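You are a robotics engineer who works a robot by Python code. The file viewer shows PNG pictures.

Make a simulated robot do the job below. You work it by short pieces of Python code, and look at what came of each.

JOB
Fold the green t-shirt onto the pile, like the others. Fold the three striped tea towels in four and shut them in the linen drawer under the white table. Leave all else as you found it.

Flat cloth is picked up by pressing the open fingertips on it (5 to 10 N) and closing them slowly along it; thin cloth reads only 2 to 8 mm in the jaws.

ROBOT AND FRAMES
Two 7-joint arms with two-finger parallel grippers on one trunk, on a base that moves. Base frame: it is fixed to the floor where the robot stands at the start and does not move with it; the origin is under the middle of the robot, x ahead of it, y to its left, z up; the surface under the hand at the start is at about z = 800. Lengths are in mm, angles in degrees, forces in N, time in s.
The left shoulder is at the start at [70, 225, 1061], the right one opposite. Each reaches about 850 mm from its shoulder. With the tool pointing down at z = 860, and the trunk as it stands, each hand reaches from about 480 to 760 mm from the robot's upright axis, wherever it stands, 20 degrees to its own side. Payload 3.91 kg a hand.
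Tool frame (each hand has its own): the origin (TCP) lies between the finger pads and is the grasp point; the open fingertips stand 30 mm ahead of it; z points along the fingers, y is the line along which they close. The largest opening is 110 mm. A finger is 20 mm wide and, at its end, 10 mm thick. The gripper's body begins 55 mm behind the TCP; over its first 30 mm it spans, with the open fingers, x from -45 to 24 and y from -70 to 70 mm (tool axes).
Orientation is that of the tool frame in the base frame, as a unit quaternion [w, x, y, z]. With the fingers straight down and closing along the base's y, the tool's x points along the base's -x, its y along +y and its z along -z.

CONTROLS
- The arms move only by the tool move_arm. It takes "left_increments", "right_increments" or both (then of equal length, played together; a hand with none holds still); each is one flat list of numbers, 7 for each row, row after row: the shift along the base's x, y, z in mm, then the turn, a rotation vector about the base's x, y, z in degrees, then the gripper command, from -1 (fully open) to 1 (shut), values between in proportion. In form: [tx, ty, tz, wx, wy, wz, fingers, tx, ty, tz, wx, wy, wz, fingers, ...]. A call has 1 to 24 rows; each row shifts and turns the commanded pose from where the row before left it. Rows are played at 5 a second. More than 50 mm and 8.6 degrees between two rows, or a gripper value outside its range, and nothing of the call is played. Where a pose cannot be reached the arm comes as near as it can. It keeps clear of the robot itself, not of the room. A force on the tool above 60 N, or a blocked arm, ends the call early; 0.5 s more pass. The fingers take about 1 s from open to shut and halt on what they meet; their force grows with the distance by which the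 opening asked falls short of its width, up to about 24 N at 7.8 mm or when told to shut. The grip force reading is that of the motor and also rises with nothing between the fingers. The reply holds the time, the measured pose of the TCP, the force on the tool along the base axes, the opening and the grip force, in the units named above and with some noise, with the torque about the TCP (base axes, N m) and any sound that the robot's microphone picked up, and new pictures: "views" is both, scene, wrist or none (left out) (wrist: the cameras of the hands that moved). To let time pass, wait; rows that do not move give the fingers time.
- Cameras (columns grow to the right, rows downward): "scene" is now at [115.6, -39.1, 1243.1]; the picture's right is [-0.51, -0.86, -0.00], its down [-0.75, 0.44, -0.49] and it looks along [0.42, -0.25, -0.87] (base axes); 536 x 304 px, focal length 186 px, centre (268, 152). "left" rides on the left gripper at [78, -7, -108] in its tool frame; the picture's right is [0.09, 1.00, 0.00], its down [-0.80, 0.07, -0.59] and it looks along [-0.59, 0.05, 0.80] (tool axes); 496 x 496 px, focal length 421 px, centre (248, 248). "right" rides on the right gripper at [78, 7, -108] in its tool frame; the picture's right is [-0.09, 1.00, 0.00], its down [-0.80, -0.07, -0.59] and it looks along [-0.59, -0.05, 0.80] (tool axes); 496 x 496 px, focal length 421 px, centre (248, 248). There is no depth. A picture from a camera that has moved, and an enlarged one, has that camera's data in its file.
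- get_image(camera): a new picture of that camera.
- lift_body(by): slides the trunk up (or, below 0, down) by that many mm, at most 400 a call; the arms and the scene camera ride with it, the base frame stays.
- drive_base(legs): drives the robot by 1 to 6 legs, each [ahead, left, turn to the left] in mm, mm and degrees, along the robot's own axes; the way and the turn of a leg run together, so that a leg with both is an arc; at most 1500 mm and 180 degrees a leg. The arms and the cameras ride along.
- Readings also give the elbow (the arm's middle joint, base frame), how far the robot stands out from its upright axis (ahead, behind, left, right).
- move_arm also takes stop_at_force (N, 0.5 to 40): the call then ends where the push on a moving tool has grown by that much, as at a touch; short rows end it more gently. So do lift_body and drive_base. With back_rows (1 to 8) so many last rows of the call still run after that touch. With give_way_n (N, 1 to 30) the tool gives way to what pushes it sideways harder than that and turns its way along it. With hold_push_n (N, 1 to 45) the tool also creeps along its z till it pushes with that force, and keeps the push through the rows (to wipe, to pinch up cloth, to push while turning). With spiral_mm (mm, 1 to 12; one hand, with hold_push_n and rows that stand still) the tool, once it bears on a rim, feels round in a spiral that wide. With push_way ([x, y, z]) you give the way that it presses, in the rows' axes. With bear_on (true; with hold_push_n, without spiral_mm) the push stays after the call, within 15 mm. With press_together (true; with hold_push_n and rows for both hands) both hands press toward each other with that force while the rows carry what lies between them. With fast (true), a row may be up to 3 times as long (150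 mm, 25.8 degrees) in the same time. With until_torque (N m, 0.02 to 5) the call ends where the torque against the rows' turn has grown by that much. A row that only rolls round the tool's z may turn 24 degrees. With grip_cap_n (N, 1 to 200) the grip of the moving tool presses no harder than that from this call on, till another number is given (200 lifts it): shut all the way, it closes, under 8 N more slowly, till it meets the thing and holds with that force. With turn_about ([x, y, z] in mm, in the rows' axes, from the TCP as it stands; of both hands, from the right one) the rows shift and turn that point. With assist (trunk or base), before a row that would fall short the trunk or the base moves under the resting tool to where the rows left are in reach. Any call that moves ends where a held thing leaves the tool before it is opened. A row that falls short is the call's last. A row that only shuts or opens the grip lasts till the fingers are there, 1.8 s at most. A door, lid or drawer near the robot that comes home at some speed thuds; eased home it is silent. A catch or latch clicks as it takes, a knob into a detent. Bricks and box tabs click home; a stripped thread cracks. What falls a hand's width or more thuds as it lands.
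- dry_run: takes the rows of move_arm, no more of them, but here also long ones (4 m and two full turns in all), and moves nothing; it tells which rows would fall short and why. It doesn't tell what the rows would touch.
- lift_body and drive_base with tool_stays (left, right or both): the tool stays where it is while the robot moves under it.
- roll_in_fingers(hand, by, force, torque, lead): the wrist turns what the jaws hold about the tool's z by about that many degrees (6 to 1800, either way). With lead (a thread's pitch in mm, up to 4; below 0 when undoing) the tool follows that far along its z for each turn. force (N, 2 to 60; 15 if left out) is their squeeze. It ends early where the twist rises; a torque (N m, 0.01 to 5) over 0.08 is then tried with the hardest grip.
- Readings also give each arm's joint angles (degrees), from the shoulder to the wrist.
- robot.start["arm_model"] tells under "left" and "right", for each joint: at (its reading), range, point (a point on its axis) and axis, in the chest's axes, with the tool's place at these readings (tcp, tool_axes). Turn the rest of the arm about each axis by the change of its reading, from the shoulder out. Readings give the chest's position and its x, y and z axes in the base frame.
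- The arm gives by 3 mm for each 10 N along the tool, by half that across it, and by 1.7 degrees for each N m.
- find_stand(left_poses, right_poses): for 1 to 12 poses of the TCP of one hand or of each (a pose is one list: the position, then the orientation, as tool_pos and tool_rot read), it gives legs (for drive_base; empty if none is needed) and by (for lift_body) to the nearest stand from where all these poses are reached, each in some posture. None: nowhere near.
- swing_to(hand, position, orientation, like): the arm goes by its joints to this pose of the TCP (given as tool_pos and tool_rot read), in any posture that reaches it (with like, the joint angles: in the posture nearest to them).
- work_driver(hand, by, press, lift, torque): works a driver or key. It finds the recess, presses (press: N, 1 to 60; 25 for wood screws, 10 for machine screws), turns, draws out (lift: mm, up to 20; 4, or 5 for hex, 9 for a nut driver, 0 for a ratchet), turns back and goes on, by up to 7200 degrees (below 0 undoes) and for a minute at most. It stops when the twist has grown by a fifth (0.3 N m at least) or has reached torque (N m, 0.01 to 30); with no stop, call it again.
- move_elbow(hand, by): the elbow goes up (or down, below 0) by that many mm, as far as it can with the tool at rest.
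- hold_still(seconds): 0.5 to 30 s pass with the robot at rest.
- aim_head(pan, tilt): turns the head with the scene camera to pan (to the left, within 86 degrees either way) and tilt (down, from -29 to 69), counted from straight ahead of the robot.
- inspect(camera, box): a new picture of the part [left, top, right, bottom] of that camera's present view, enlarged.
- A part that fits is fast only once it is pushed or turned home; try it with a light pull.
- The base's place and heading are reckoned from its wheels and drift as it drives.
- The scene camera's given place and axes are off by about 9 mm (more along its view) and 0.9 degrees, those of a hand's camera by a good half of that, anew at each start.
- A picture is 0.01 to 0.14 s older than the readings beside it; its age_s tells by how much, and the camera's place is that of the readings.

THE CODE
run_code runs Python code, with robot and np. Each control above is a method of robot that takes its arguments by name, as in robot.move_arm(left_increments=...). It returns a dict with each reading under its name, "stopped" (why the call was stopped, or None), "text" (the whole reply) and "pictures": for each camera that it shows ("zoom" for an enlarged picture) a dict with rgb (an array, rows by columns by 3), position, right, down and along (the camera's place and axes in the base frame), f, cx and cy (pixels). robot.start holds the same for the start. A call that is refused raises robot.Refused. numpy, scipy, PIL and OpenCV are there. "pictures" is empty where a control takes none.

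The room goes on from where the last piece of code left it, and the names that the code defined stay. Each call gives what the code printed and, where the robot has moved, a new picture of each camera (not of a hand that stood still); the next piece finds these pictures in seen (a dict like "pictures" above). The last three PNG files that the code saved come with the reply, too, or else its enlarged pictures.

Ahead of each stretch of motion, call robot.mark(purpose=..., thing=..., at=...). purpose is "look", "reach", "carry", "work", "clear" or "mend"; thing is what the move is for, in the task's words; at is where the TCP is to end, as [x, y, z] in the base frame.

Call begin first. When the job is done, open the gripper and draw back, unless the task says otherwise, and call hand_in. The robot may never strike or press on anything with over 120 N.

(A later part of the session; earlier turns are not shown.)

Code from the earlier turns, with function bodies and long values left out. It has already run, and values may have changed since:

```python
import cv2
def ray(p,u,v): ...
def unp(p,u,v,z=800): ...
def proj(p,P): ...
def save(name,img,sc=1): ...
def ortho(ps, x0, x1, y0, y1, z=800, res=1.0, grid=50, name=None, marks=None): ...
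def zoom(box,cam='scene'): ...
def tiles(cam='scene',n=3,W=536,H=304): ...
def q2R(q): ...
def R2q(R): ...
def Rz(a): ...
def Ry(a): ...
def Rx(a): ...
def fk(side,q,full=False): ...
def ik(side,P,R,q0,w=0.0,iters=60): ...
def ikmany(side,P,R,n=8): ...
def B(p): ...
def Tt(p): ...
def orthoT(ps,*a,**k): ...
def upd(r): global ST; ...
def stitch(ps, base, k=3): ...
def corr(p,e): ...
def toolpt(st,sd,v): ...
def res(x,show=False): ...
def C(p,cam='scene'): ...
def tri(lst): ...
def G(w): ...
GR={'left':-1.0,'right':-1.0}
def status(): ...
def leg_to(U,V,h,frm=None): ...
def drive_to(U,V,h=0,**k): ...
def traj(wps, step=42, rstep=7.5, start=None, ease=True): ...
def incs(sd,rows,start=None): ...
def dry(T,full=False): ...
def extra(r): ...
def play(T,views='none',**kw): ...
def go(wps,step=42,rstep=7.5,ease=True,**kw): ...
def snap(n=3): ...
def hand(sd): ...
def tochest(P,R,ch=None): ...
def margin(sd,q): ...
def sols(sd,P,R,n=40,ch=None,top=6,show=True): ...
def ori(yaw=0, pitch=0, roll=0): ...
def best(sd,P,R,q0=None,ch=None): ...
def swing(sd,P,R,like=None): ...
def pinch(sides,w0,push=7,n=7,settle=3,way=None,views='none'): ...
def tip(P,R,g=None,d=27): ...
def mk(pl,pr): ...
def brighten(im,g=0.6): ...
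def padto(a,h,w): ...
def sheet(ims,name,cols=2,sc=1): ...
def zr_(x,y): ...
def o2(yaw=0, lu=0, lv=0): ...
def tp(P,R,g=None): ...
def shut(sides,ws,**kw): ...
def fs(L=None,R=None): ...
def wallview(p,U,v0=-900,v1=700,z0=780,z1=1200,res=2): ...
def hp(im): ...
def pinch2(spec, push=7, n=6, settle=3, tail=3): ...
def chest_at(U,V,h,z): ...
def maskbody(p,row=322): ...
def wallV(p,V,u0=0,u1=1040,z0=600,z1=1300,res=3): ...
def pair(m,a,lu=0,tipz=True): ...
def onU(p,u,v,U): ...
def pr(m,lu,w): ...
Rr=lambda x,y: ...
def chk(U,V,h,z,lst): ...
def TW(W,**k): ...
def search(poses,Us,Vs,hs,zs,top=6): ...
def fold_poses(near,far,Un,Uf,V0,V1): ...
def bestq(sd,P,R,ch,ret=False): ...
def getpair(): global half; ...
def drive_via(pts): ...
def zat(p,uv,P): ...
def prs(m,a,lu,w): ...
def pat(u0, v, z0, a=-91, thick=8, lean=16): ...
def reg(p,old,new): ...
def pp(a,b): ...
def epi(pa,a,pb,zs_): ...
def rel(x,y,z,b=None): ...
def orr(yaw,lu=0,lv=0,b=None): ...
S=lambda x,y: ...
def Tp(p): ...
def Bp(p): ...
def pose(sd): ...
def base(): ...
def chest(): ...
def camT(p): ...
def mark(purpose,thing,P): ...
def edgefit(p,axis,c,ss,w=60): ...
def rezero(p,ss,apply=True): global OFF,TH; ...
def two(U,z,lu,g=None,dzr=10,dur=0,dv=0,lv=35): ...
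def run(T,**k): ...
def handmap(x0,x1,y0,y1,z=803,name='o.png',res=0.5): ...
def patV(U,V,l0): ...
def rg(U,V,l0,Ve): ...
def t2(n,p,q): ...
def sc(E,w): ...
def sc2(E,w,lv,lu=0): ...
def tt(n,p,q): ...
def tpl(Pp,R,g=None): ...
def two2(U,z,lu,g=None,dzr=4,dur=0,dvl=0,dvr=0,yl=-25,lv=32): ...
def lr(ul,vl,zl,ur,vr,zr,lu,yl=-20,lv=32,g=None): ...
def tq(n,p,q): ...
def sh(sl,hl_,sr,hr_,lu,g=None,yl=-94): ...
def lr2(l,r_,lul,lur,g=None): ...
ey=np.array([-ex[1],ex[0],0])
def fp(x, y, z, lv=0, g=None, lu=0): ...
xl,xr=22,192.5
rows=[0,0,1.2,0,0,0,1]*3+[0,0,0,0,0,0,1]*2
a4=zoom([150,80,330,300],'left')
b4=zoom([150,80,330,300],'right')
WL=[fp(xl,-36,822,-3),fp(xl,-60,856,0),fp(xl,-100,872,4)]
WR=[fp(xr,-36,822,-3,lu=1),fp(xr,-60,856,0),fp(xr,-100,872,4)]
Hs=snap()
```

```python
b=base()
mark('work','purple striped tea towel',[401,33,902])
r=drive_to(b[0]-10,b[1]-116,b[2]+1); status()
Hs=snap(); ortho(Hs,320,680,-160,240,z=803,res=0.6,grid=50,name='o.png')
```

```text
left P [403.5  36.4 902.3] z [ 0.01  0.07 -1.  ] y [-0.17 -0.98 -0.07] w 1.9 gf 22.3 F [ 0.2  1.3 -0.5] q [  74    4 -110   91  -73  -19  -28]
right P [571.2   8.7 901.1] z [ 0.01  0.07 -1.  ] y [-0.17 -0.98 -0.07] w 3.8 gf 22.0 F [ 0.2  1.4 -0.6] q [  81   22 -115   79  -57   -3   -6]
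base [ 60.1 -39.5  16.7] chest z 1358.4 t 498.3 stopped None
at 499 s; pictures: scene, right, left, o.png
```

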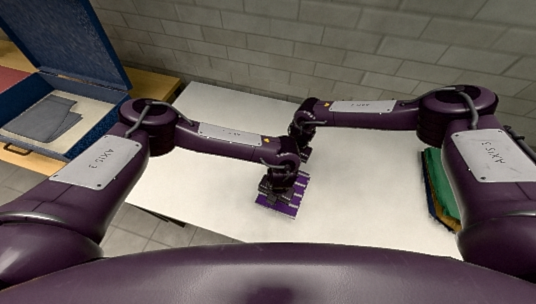

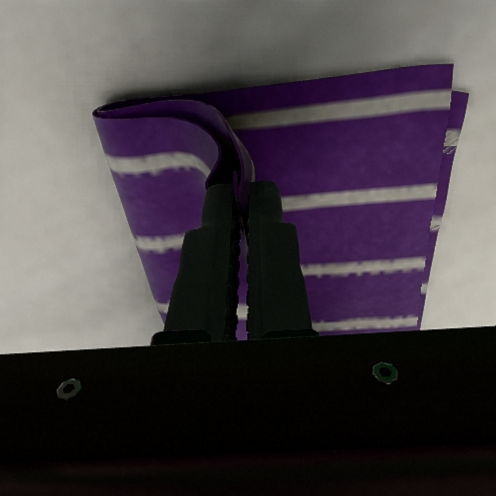

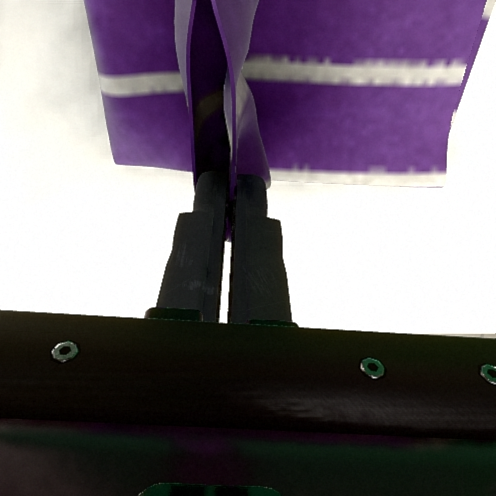

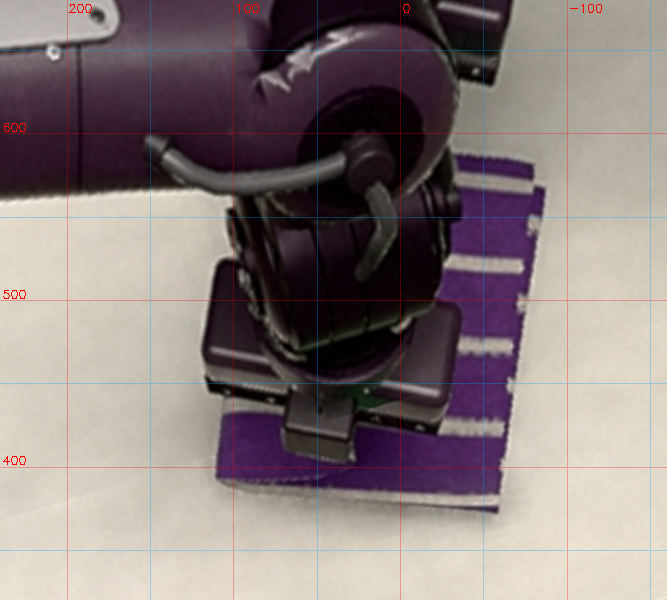

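```python
hl=hand('left'); hr=hand('right')
print('near right',unp(hl,444,186,804),'far right top',unp(hr,454,64,803),'far right bottom',unp(hr,468,93,801),'fold near',unp(hl,114,163,806),'fold far',unp(hr,93,112,806))
ya=-7.7; ex=np.array([np.cos(np.radians(ya)),np.sin(np.radians(ya)),0]); ey=np.array([-ex[1],ex[0],0]); F_=np.array([374,-60,0.])
xl,xr=18,188
WL=[fp(xl,62,864,9),fp(xl,34,842,14),fp(xl,22,818,17)]
WR=[fp(xr,58,864,9),fp(xr,32,842,14),fp(xr,20,818,17)]
mark('work','purple striped tea towel',WL[-1][0])
run(traj({'left':WL,'right':WR},step=18)); status()
hl,hr=handmap(340,630,-130,140,z=806,res=0.45)
```

```text
near right [367.7 -63.2 804. ] far right top [583.8 -81.5 803. ] far right bottom [568.8 -88.5 801. ] fold near [390.6 111.6 806. ] fold far [602.4  84.6 806. ]
dry 8 rows: left hand would fall short: row 6, 7, 8 (row 6: the arm would meet the robot's body; short by 7.0 mm and 1.0 degrees; the last pose is in reach with the trunk moved by -100.0 mm; with assist the robot looks for a place from which the rows are in reach)
Traceback (most recent call last):
  File "code190", line 8, in <module>
    run(traj({'left':WL,'right':WR},step=18)); status()
    ~~~^^^^^^^^^^^^^^^^^^^^^^^^^^^^^^^^^^^^^^
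  File "code115", line 3, in run
    if 'every row' not in d['text']: raise RuntimeError('not in reach')
                                     ^^^^^^^^^^^^^^^^^^^^^^^^^^^^^^^^^^
RuntimeError: not in reach
at 499 s; pictures: scene
```

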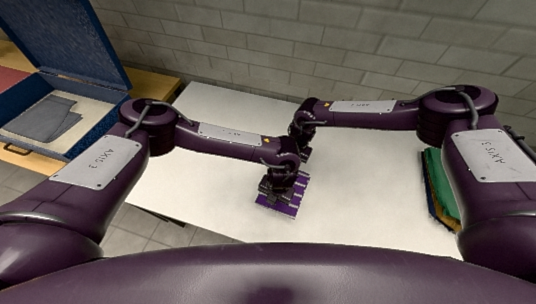

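```python
def relW(x,y0,l0):
    return [fp(x,y0-3,813,l0-1,G(20)),fp(x,y0-9,821,l0*.75,G(28)),fp(x,y0-19,824,l0*.5,G(30)),fp(x,y0-30,820,l0*.25,G(30)),fp(x,y0-37,812,1,G(30)),fp(x,y0-38,807,0,G(30)),fp(x,y0-38,807,0,G(30)),fp(x,y0-34,822,2,G(36)),fp(x,y0-8,836,4,G(46))]
for l0 in (12,8):
    WL=[fp(xl,62,864,6),fp(xl,34,842,l0-2),fp(xl,20,816,l0)]+relW(xl,20,l0)
    WR=[fp(xr,58,864,6),fp(xr,32,842,l0-2),fp(xr,18,816,l0)]+relW(xr,18,l0)
    d=dry(traj({'left':WL,'right':WR},step=18))
```

```text
dry 13 rows: left hand would fall short: row 7 (row 7: the arm would meet the robot's body; short by 14.0 mm and 1.0 degrees; another posture of the arm reaches the last pose; with assist the robot looks for a place from which the rows are in reach)
dry 13 rows: every row is in reach
at 499 s; pictures: scene
```

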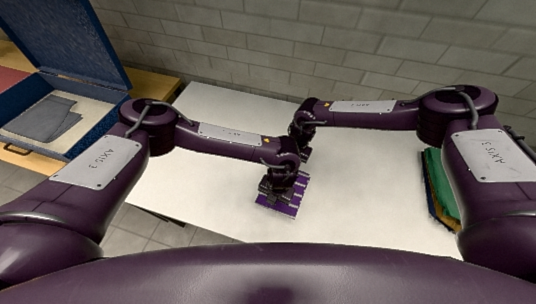

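```python
b=base()
mark('work','purple striped tea towel',fp(xl,20,816)[0])
r=drive_to(b[0]-5,b[1]-32,b[2]); status()
WL=[fp(xl,44,852,9),fp(xl,28,832,12),fp(xl,22,817,13)]
WR=[fp(xr,40,852,9),fp(xr,25,832,12),fp(xr,19,817,13)]
run(traj({'left':WL,'right':WR},step=16)); status()
hl,hr=handmap(340,630,-130,140,z=806,res=0.45)
```

```text
left P [398.5   3.4 902.6] z [ 0.01  0.07 -1.  ] y [-0.17 -0.98 -0.07] w 1.9 gf 22.2 F [-0.3  0.6  0. ] q [  74    4 -110   91  -73  -19  -28]
right P [566.3 -24.6 901.3] z [ 0.01  0.07 -1.  ] y [-0.17 -0.98 -0.07] w 3.8 gf 21.9 F [-1.1  0.4 -0.2] q [  81   22 -115   80  -57   -3   -6]
base [ 60.1 -72.   16.8] chest z 1358.4 t 500.2 stopped None
dry 6 rows: every row is in reach
>> left joints allow a turn about the tool's z of: [50.0, -200.0] | right joints allow a turn about the tool's z of: [310.0, -170.0]
left P [394.3 -45.7 846.4] z [ 0.03  0.22 -0.97] y [-0.13 -0.97 -0.23] w 1.9 gf 22.7 F [-0.1  1.1  0.5] q [  67  -16 -118   70  -75  -20  -24]
right P [562.2 -70.2 846.2] z [ 0.03  0.22 -0.98] y [-0.13 -0.97 -0.22] w 3.8 gf 22.1 F [-0.6  0.1  0.2] q [  75   34 -118   83  -40   -5  -18]
base [ 60.2 -71.9  16.8] chest z 1358.1 t 502.6 stopped None
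at 503 s; pictures: scene, right, left, o.png
```

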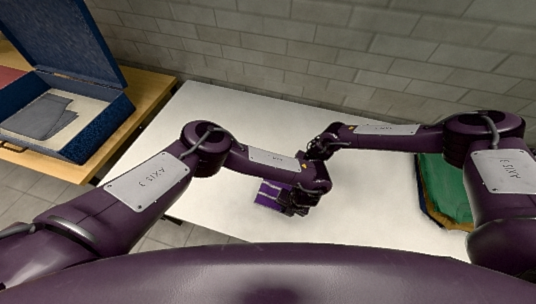

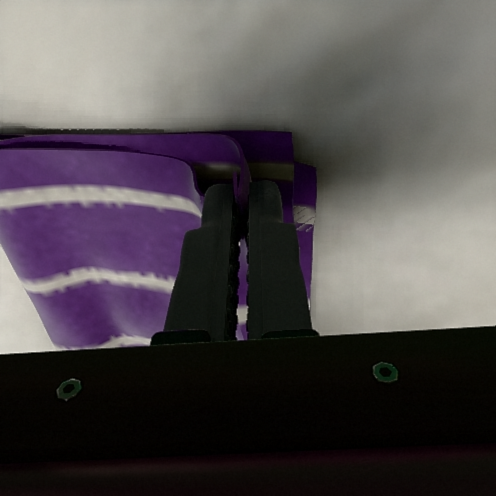

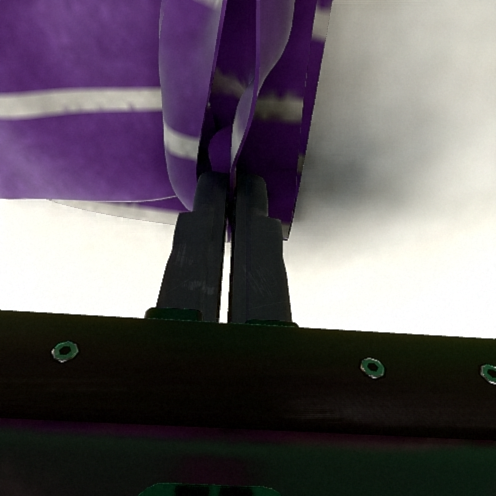

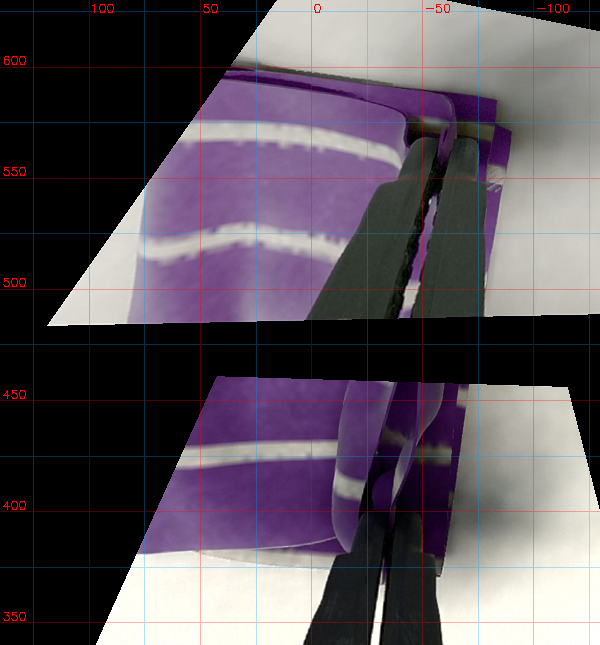

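```python
a4=zoom([90,0,350,260],'left'); b4=zoom([110,100,350,340],'right'); c4=zoom([245,168,325,222],'scene')
sheet([brighten(a4['rgb'],0.6),brighten(b4['rgb'],0.5)],'za.png',2,1.6)
save('zb.png',cv2.resize(brighten(c4['rgb'],0.55),None,fx=2.2,fy=2.2))
```

```text
tile 496 496
at 503 s; pictures: za.png, zb.png
```

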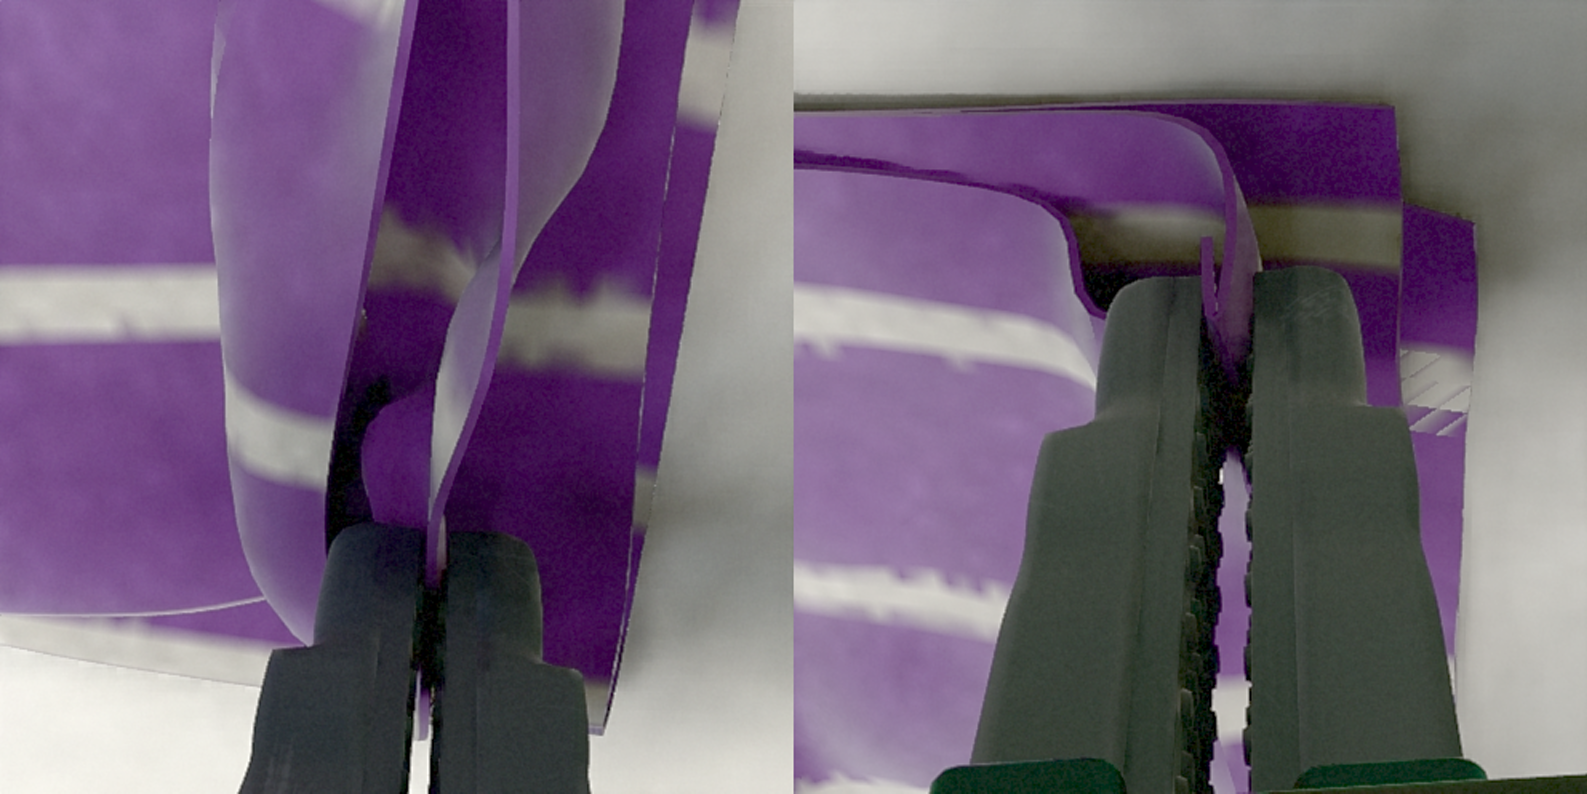

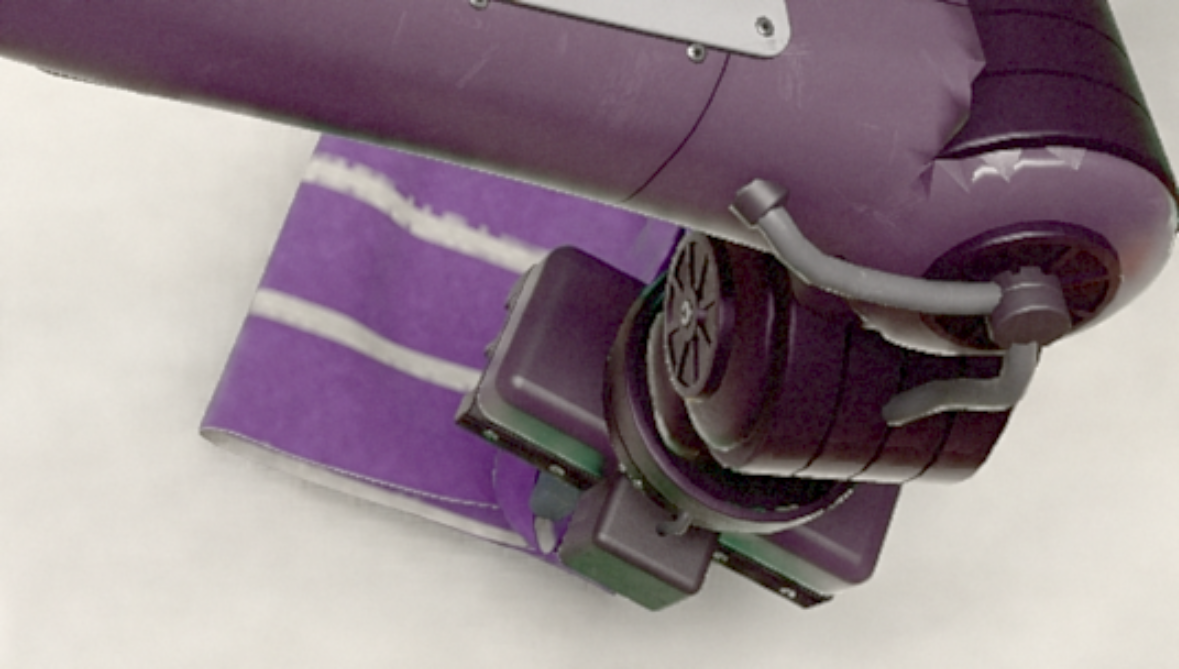

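```python
WL=[fp(xl,10,816,14)]; WR=[fp(xr,7,816,14)]
mark('clear','purple striped tea towel',fp(xl,10,836,4)[0])
def relW(x,y0,l0):
    return [fp(x,y0-3,814,l0-1,G(16)),fp(x,y0-8,821,l0*.75,G(24)),fp(x,y0-16,823,l0*.5,G(28)),fp(x,y0-25,819,l0*.25,G(30)),fp(x,y0-29,811,1,G(30)),fp(x,y0-29,808,0,G(30)),fp(x,y0-29,808,0,G(30)),fp(x,y0-24,826,2,G(36)),fp(x,y0+2,842,4,G(46))]
T1=traj({'left':WL,'right':WR},step=8)
d=dry(traj({'left':WL+relW(xl,10,14),'right':WR+relW(xr,7,14)},step=14))
if 'every row' in d['text']:
    run(T1)
    run(traj({'left':relW(xl,10,14),'right':relW(xr,7,14)},step=14)); status()
    hl,hr=handmap(340,630,-130,140,z=806,res=0.45)
```

```text
dry 9 rows: every row is in reach
dry 3 rows: every row is in reach
>> left joints allow a turn about the tool's z of: [0.0, -200.0] | right joints allow a turn about the tool's z of: [310.0, -170.0]
dry 8 rows: every row is in reach
>> left joints allow a turn about the tool's z of: [130.0, -210.0] | right joints allow a turn about the tool's z of: [210.0, -170.0]
left P [392.9 -53.8 871.7] z [ 0.02  0.07 -1.  ] y [-0.14 -0.99 -0.07] w 44.5 gf 0.2 F [0.2 0.9 0.4] q [  68   -7 -112   80  -71  -20  -26]
right P [561.  -79.2 871.4] z [ 0.01  0.07 -1.  ] y [-0.13 -0.99 -0.07] w 46.7 gf 0.1 F [ 0.6  1.7 -0.1] q [  79   31 -117   84  -52   -6  -13]
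base [ 60.2 -71.9  16.8] chest z 1358.7 t 506.2 stopped None
at 506 s; pictures: scene, right, left, o.png
```

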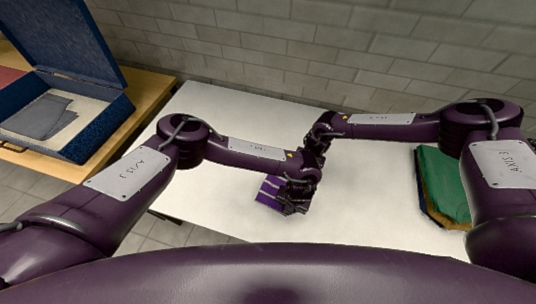

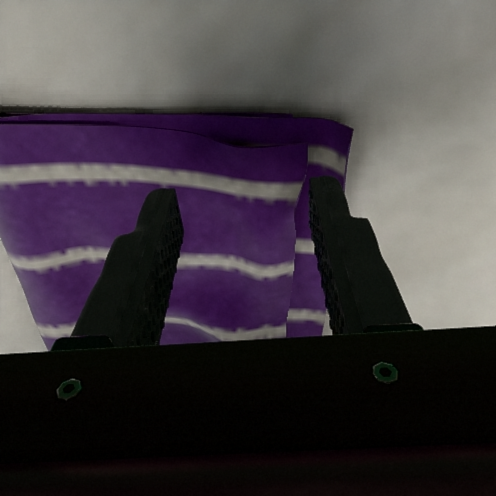

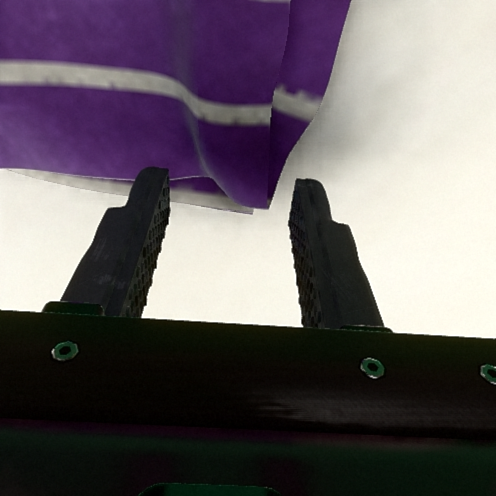

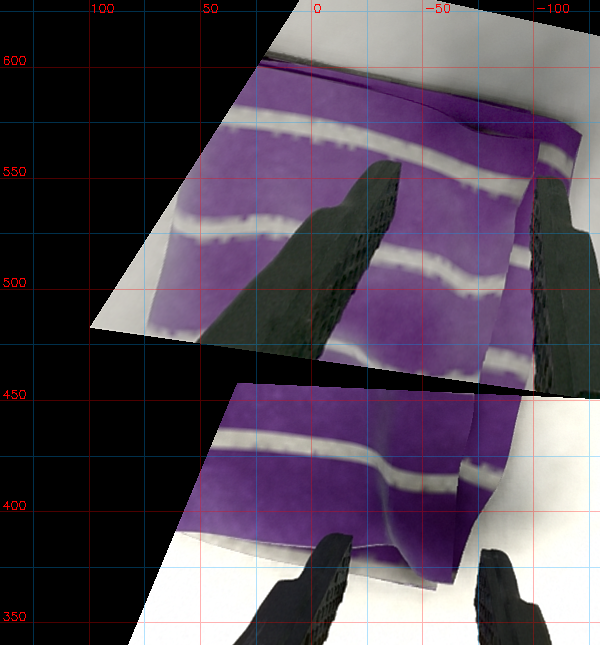

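```python
ya=-12.7; ex=np.array([np.cos(np.radians(ya)),np.sin(np.radians(ya)),0]); ey=np.array([-ex[1],ex[0],0]); F_=np.array([365,-56,0.])
xl,xr=20,189
WL=[fp(xl,8,826,7,G(49)),fp(xl,8,806,7.5,G(49))]; WR=[fp(xr,3,826,7,G(54)),fp(xr,3,806,7.5,G(54))]
mark('reach','purple striped tea towel',WL[-1][0])
run(traj({'left':WL,'right':WR},step=12)); status()
a4=zoom([110,40,370,300],'left'); b4=zoom([110,80,370,340],'right')
sheet([brighten(a4['rgb'],0.6),brighten(b4['rgb'],0.5)],'za.png',2,1.6)
```

```text
dry 6 rows: every row is in reach
>> left joints allow a turn about the tool's z of: [80.0, -360.0] | right joints allow a turn about the tool's z of: [330.0, -170.0]
left P [385.5 -55.7 836.1] z [ 0.03  0.13 -0.99] y [-0.22 -0.97 -0.13] w 48.6 gf 0.0 F [ 0.8 -0.2  0.5] q [  65  -12 -117   73  -70  -22  -31]
right P [549.8 -97.7 835.6] z [ 0.03  0.13 -0.99] y [-0.22 -0.97 -0.13] w 53.8 gf 0.1 F [-0.2  0.8  0. ] q [  74   34 -119   84  -44   -8  -12]
base [ 60.2 -71.9  16.8] chest z 1358.7 t 507.8 stopped None
tile 496 496
at 508 s; pictures: scene, right, left, za.png
```

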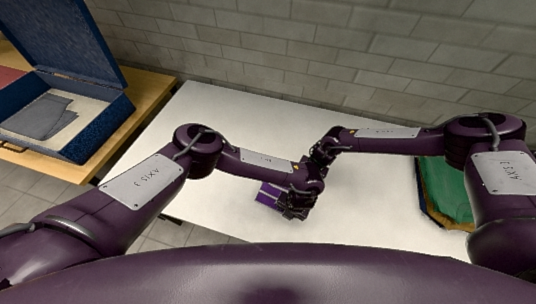

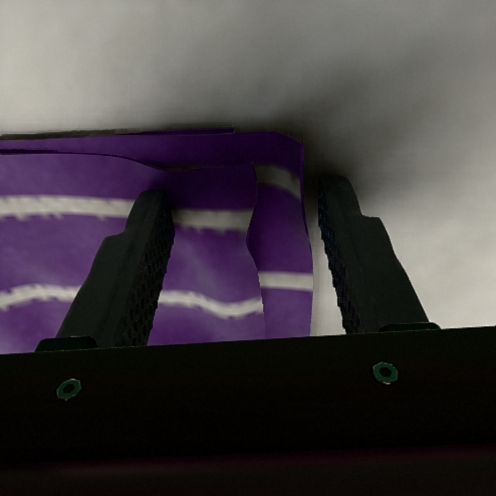

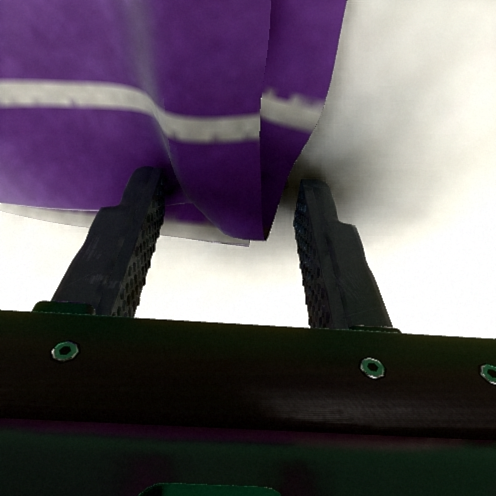

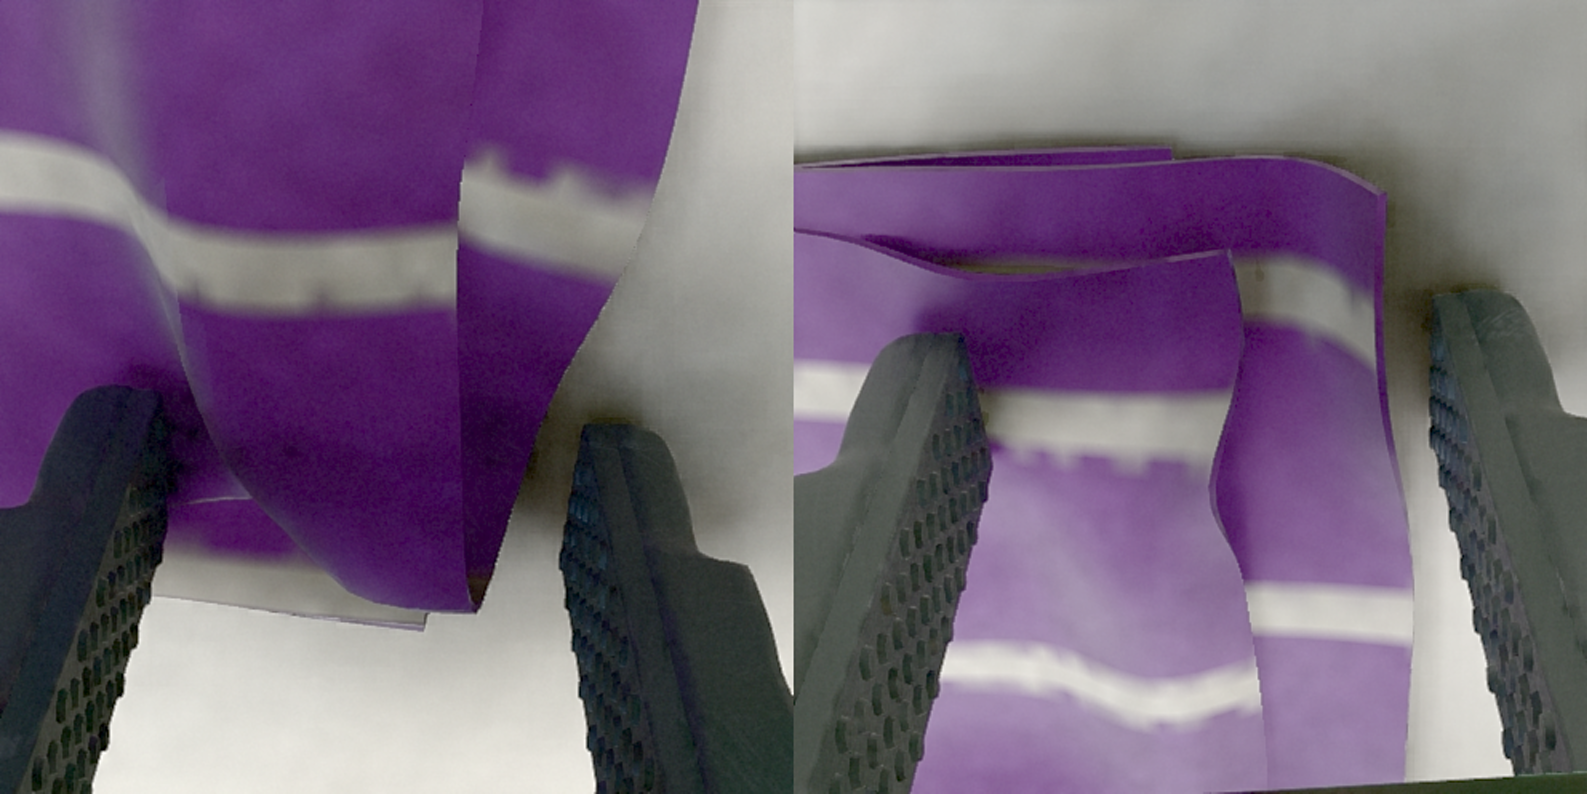

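```python
r=pinch2({'left':(49,19*ey),'right':(54,22*ey)},push=7,n=7,settle=4); status()
rows=[0,0,1.2,0,0,0,1]*2+[0,0,0,0,0,0,1]*2
r=upd(robot.move_arm(left_increments=rows,right_increments=rows,views='none')); status()
a4=zoom([150,80,330,300],'left'); b4=zoom([150,80,330,300],'right')
sheet([brighten(a4['rgb'],0.55),brighten(b4['rgb'],0.45)],'za.png',2,1.6)
```

```text
>> left joints allow a turn about the tool's z of: [100.0, -360.0] | right joints allow a turn about the tool's z of: [330.0, -180.0]
left P [390.7 -37.1 832.8] z [ 0.04  0.13 -0.99] y [-0.22 -0.97 -0.14] w 11.5 gf 23.8 F [ 3.4 -1.7  6.5] q [  66   -9 -117   74  -68  -22  -32]
right P [553.8 -75.9 834.2] z [ 0.03  0.13 -0.99] y [-0.21 -0.97 -0.14] w 7.7 gf 7.7 F [-1.4 -0.2  6.5] q [  73   31 -117   80  -44   -7  -12]
base [ 60.2 -71.9  16.8] chest z 1358.8 t 510.8 stopped None
left P [390.8 -36.9 833.3] z [ 0.04  0.13 -0.99] y [-0.22 -0.97 -0.14] w 11.2 gf 24.1 F [1.7 0.1 2.2] q [  66   -9 -117   74  -68  -22  -32]
right P [554.  -75.8 835.1] z [ 0.03  0.13 -0.99] y [-0.21 -0.97 -0.14] w 7.0 gf 5.8 F [-1.3 -0.2  4.6] q [  73   31 -117   81  -45   -7  -11]
base [ 60.2 -71.9  16.8] chest z 1358.7 t 511.8 stopped None
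tile 496 496
at 512 s; pictures: scene, right, left, za.png
```

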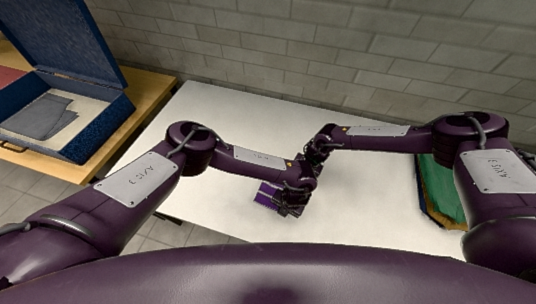

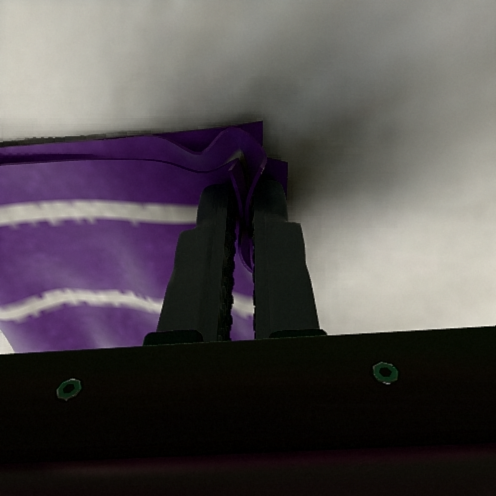

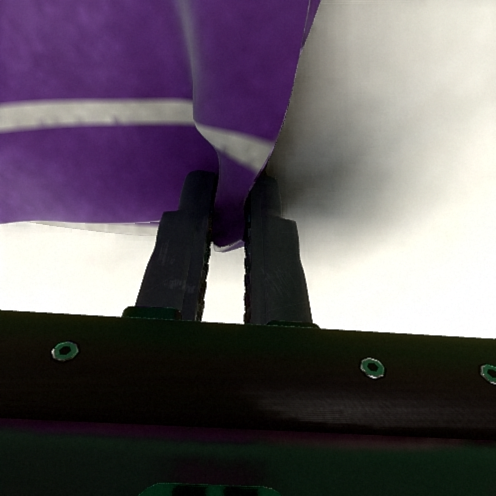

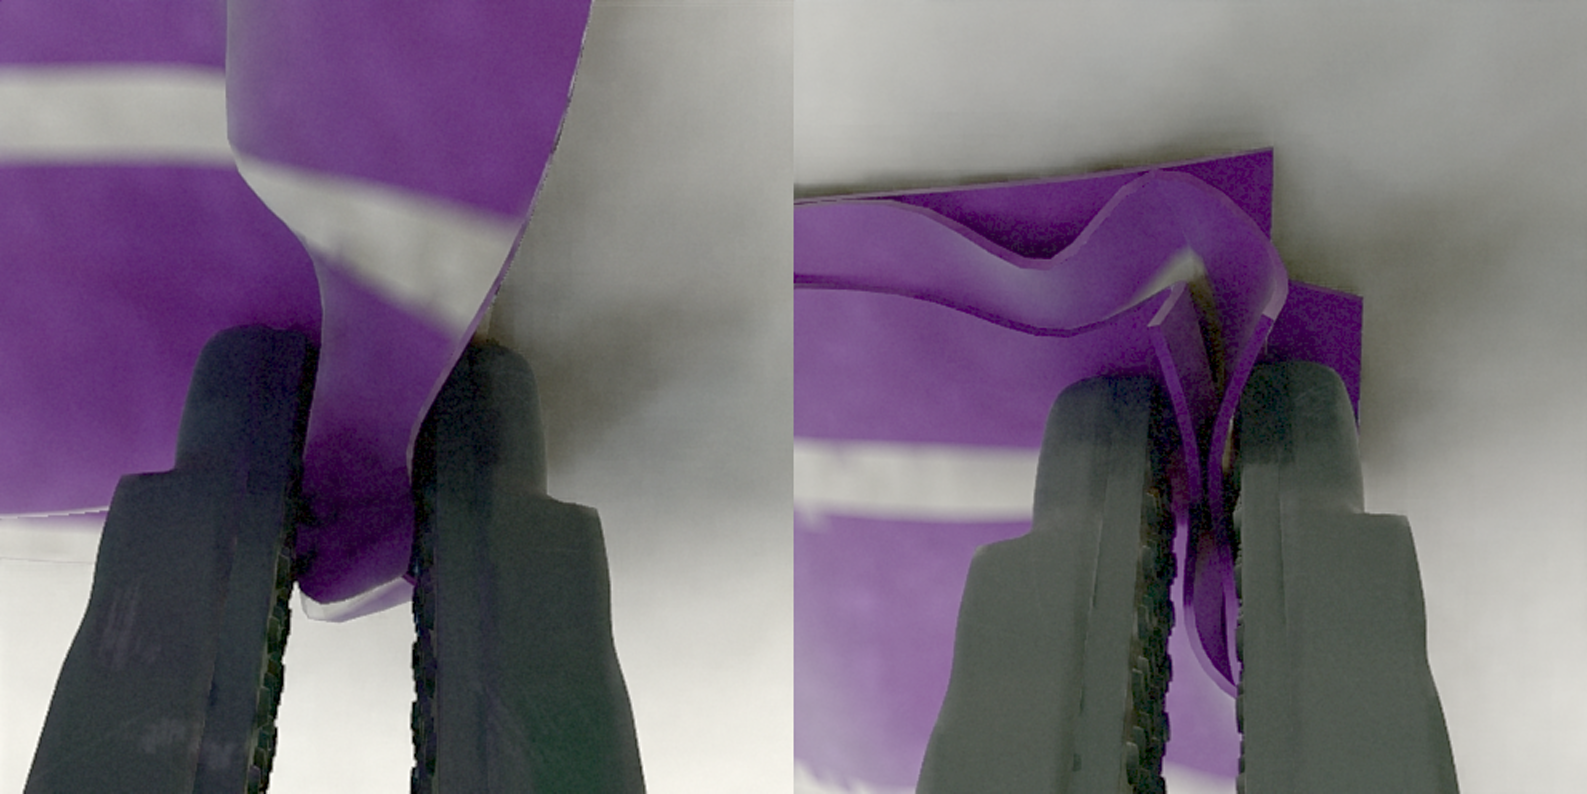

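```python
P,R=pose('right'); t=P+30*R[:,2]; yT=(t-F_)@ey; xT=(t-F_)@ex; print(xT,yT,t[2])
W=[fp(xT,yT,808.5,8,G(14)),fp(xT-1,yT-3,811,9,G(36)),fp(xT-1,yT-3.5,811,9,G(36)),fp(xT-1,yT-3.5,805.5,9,G(36))]
mark('mend','purple striped tea towel',W[-1][0])
run(traj({'right':W},step=3,rstep=2)); status()
b4=zoom([130,80,350,300],'right'); save('za.png',cv2.resize(brighten(b4['rgb'],0.45),None,fx=1.6,fy=1.6))
```

```text
188.52241832737477 26.382539614738757 805.3833331833899
dry 6 rows: every row is in reach
>> right joints allow a turn about the tool's z of: [330.0, -180.0]
left P [390.1 -37.1 833.2] z [ 0.03  0.13 -0.99] y [-0.22 -0.97 -0.14] w 11.2 gf 24.3 F [-0.3 -0.   1.8] q [  66   -9 -117   74  -68  -22  -32]
right P [552.  -80.3 834.7] z [ 0.03  0.15 -0.99] y [-0.22 -0.96 -0.16] w 35.8 gf 0.1 F [ 0.5 -0.  -0.1] q [  73   33 -117   82  -43   -8  -12]
base [ 60.2 -71.9  16.8] chest z 1358.7 t 513.2 stopped None
at 513 s; pictures: scene, right, za.png
```

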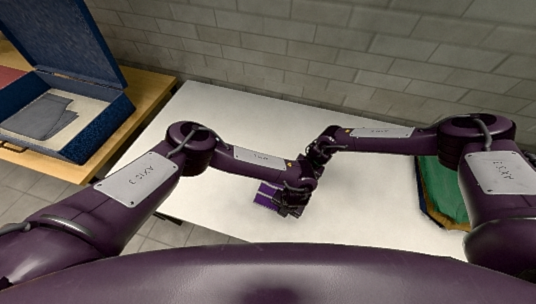

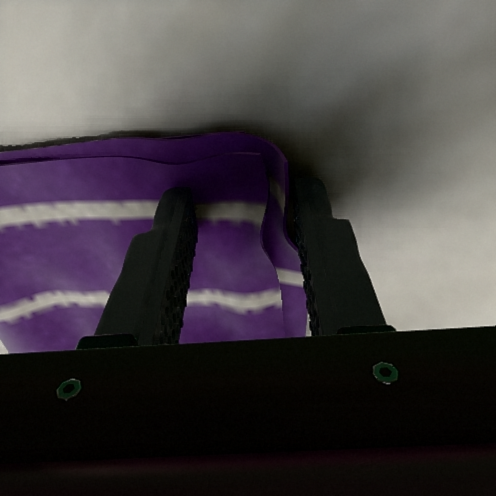

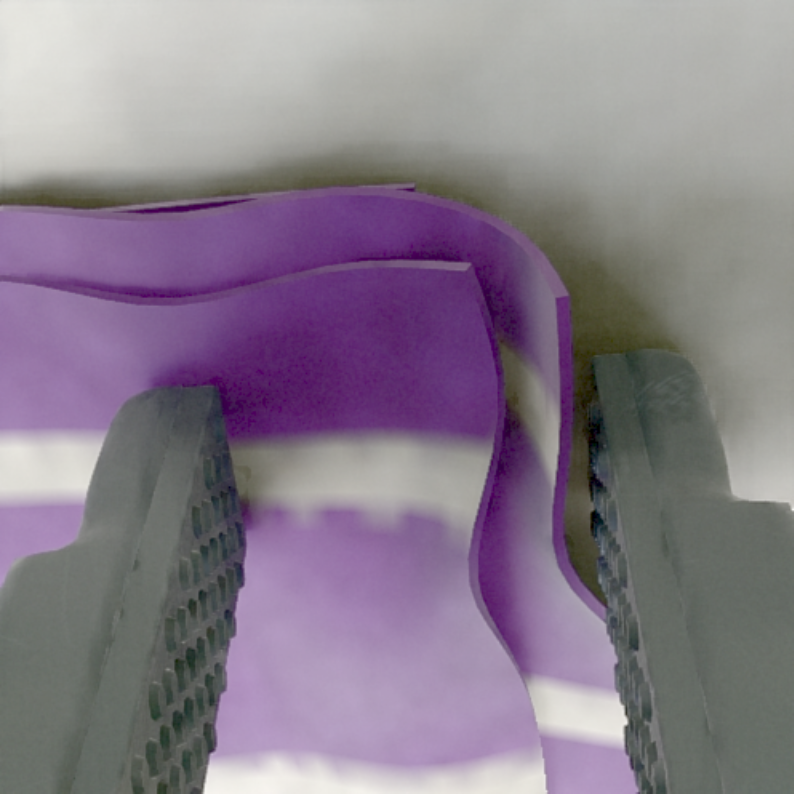

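```python
run(traj({'right':[fp(xT-1,yT-3,805.5,15,G(36))]},step=3,rstep=4))
r=pinch2({'right':(36,13*ey)},push=8,n=6,settle=3); status()
b4=zoom([150,80,330,300],'right'); save('za.png',cv2.resize(brighten(b4['rgb'],0.45),None,fx=1.6,fy=1.6))
```

```text
dry 3 rows: every row is in reach
>> right joints allow a turn about the tool's z of: [310.0, -170.0]
>> right joints allow a turn about the tool's z of: [310.0, -170.0]
left P [390.1 -37.1 833.3] z [ 0.03  0.13 -0.99] y [-0.22 -0.97 -0.14] w 11.2 gf 24.1 F [0.4 0.4 1.9] q [  66   -9 -117   74  -68  -22  -32]
right P [554.1 -67.6 834.1] z [ 0.06  0.26 -0.96] y [-0.21 -0.94 -0.27] w 3.2 gf 23.5 F [-3.7 -0.9  7.6] q [  71   35 -116   84  -36   -8  -15]
base [ 60.2 -71.9  16.8] chest z 1358.8 t 516.9 stopped None
at 517 s; pictures: scene, right, za.png
```

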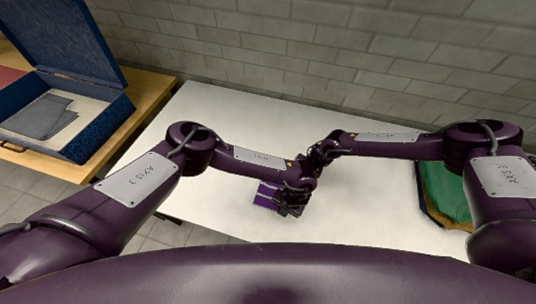

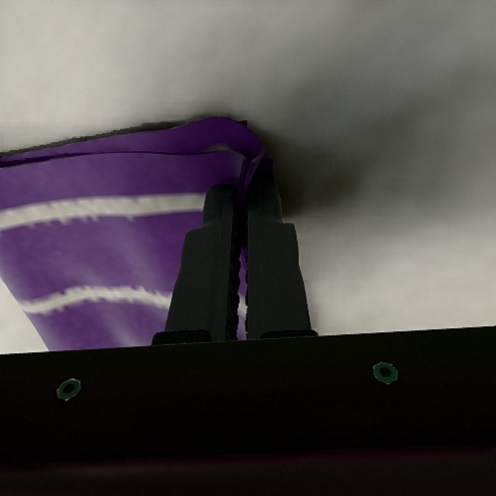

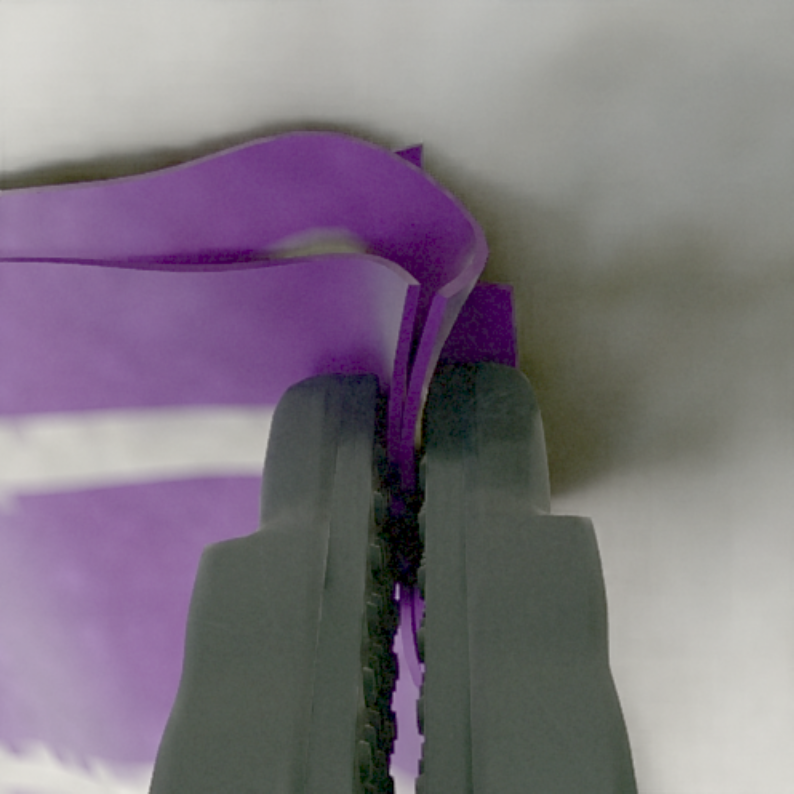

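```python
P,R=pose('right'); t=P+30*R[:,2]; yC=(t-F_)@ey; xC=(t-F_)@ex; print(xC,yC,t[2])
W=[fp(xC,yC,809,13,G(12)),fp(xC-1,yC+4,814,8,G(40)),fp(xC-2,yC+6,814,6.5,G(48)),fp(xC-2,yC+6,814,6.5,G(48)),fp(xC-2,yC+6,806,6.5,G(48))]
mark('mend','purple striped tea towel',W[-1][0])
run(traj({'right':W},step=4,rstep=3)); status()
b4=zoom([120,80,360,320],'right'); save('za.png',cv2.resize(brighten(b4['rgb'],0.45),None,fx=1.6,fy=1.6))
```

```text
187.235411609031 38.16947155834859 805.1739466388392
dry 8 rows: every row is in reach
>> right joints allow a turn about the tool's z of: [310.0, -180.0]
left P [390.1 -37.1 833.2] z [ 0.03  0.13 -0.99] y [-0.22 -0.97 -0.14] w 11.2 gf 24.7 F [0.1 0.1 1.6] q [  66   -9 -117   74  -68  -22  -32]
right P [555.5 -58.4 833.4] z [ 0.02  0.1  -0.99] y [-0.22 -0.97 -0.1 ] w 48.6 gf 0.2 F [-0.8  0.2  1.1] q [  73   27 -116   77  -48   -7  -10]
base [ 60.2 -71.9  16.8] chest z 1358.7 t 519.0 stopped None
at 519 s; pictures: scene, right, za.png
```

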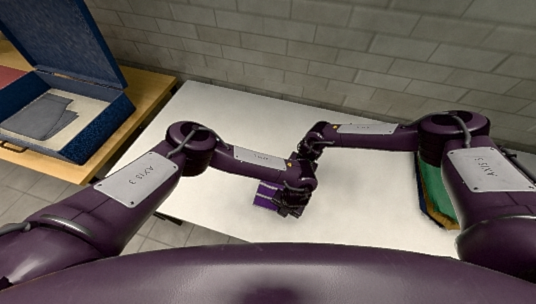

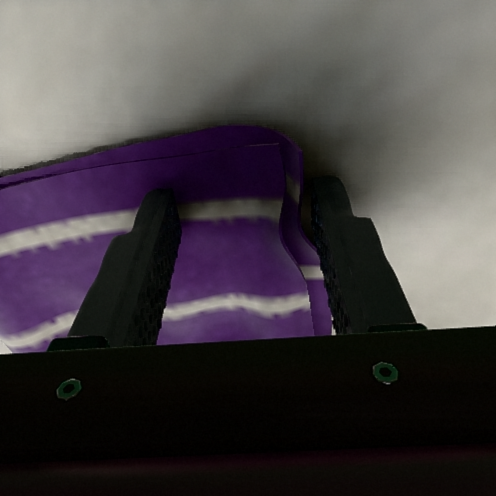

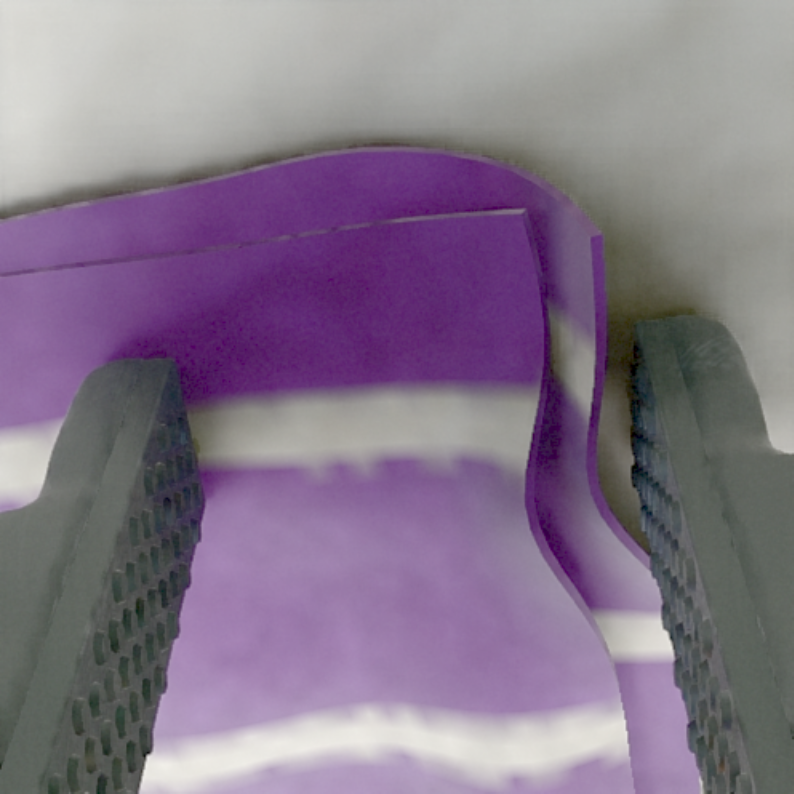

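```python
ws=[40,32,24,16,8,0]; ls=[7.5,9.3,12,13,13,13]; l0=6.0
rows=[[0,0,0,0,0,0,G(48)]]*4
for w,l in zip(ws,ls):
    dy=3-30*(np.sin(np.radians(l))-np.sin(np.radians(l0))); rows.append(list(B(ey*dy))+list(B(ex)*(l-l0))+[G(w)]); l0=l
rows+=[[0,0,0,0,0,0,1]]*3
r=upd(robot.move_arm(right_increments=[float(a) for q in rows for a in q],views='none',hold_push_n=8)); GR['right']=1.0; status()
b4=zoom([150,80,330,300],'right'); save('za.png',cv2.resize(brighten(b4['rgb'],0.45),None,fx=1.6,fy=1.6))
```

```text
left P [390.  -37.2 833.2] z [ 0.03  0.13 -0.99] y [-0.22 -0.97 -0.14] w 11.2 gf 24.0 F [1.2 2.2 1.8] q [  66   -9 -117   74  -68  -22  -32]
right P [558.9 -43.5 834. ] z [ 0.05  0.23 -0.97] y [-0.21 -0.95 -0.23] w 6.7 gf 15.5 F [-1.9 -1.4  8.3] q [  71   30 -115   79  -40   -8  -13]
base [ 60.2 -71.9  16.8] chest z 1358.8 t 522.4 stopped None
at 522 s; pictures: scene, right, za.png
```

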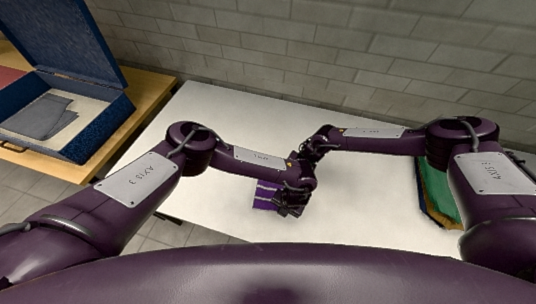

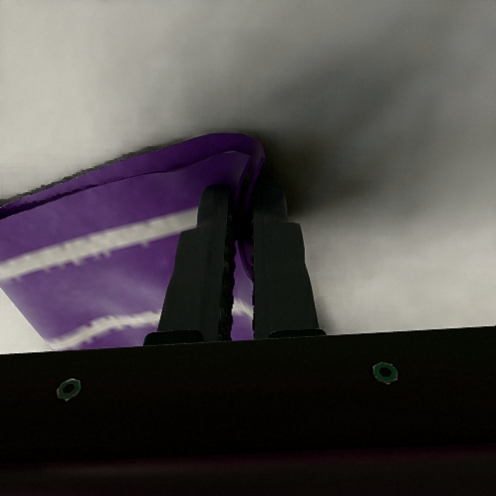

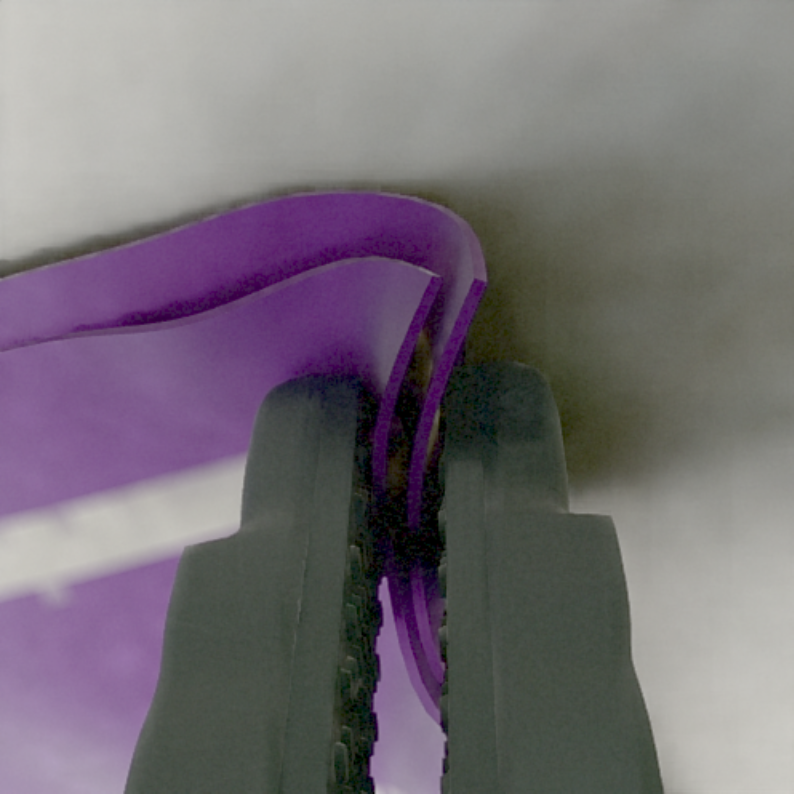

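```python
PL,RL=pose('left'); PR,RR=pose('right')
mark('carry','purple striped tea towel',PL+[0,5,25])
rows=[0,0,1.5,0,0,0,1]*2+list(B(ey*1)+[0,0,6])+[0,0,0,1]+list(B(ey*2)+[0,0,9])+[0,0,0,1]+list(B(ey*2)+[0,0,7])+[0,0,0,1]
rows=[float(a) for a in rows]
r=upd(robot.move_arm(left_increments=rows,right_increments=rows,views='none')); status()
a4=zoom([130,60,350,300],'left'); b4=zoom([130,60,350,300],'right')
sheet([brighten(a4['rgb'],0.55),brighten(b4['rgb'],0.45)],'za.png',2,1.6)
```

```text
left P [391.  -31.5 858. ] z [ 0.03  0.13 -0.99] y [-0.22 -0.97 -0.14] w 10.9 gf 23.8 F [-0.4  0.7 -0.7] q [  68   -7 -115   79  -72  -22  -30]
right P [560.  -39.  856.1] z [ 0.05  0.22 -0.97] y [-0.21 -0.95 -0.22] w 2.9 gf 24.2 F [0.1 1.1 0.3] q [  73   31 -114   82  -43   -8  -11]
base [ 60.2 -71.9  16.8] chest z 1358.7 t 523.9 stopped None
tile 496 496
at 524 s; pictures: scene, right, left, za.png
```

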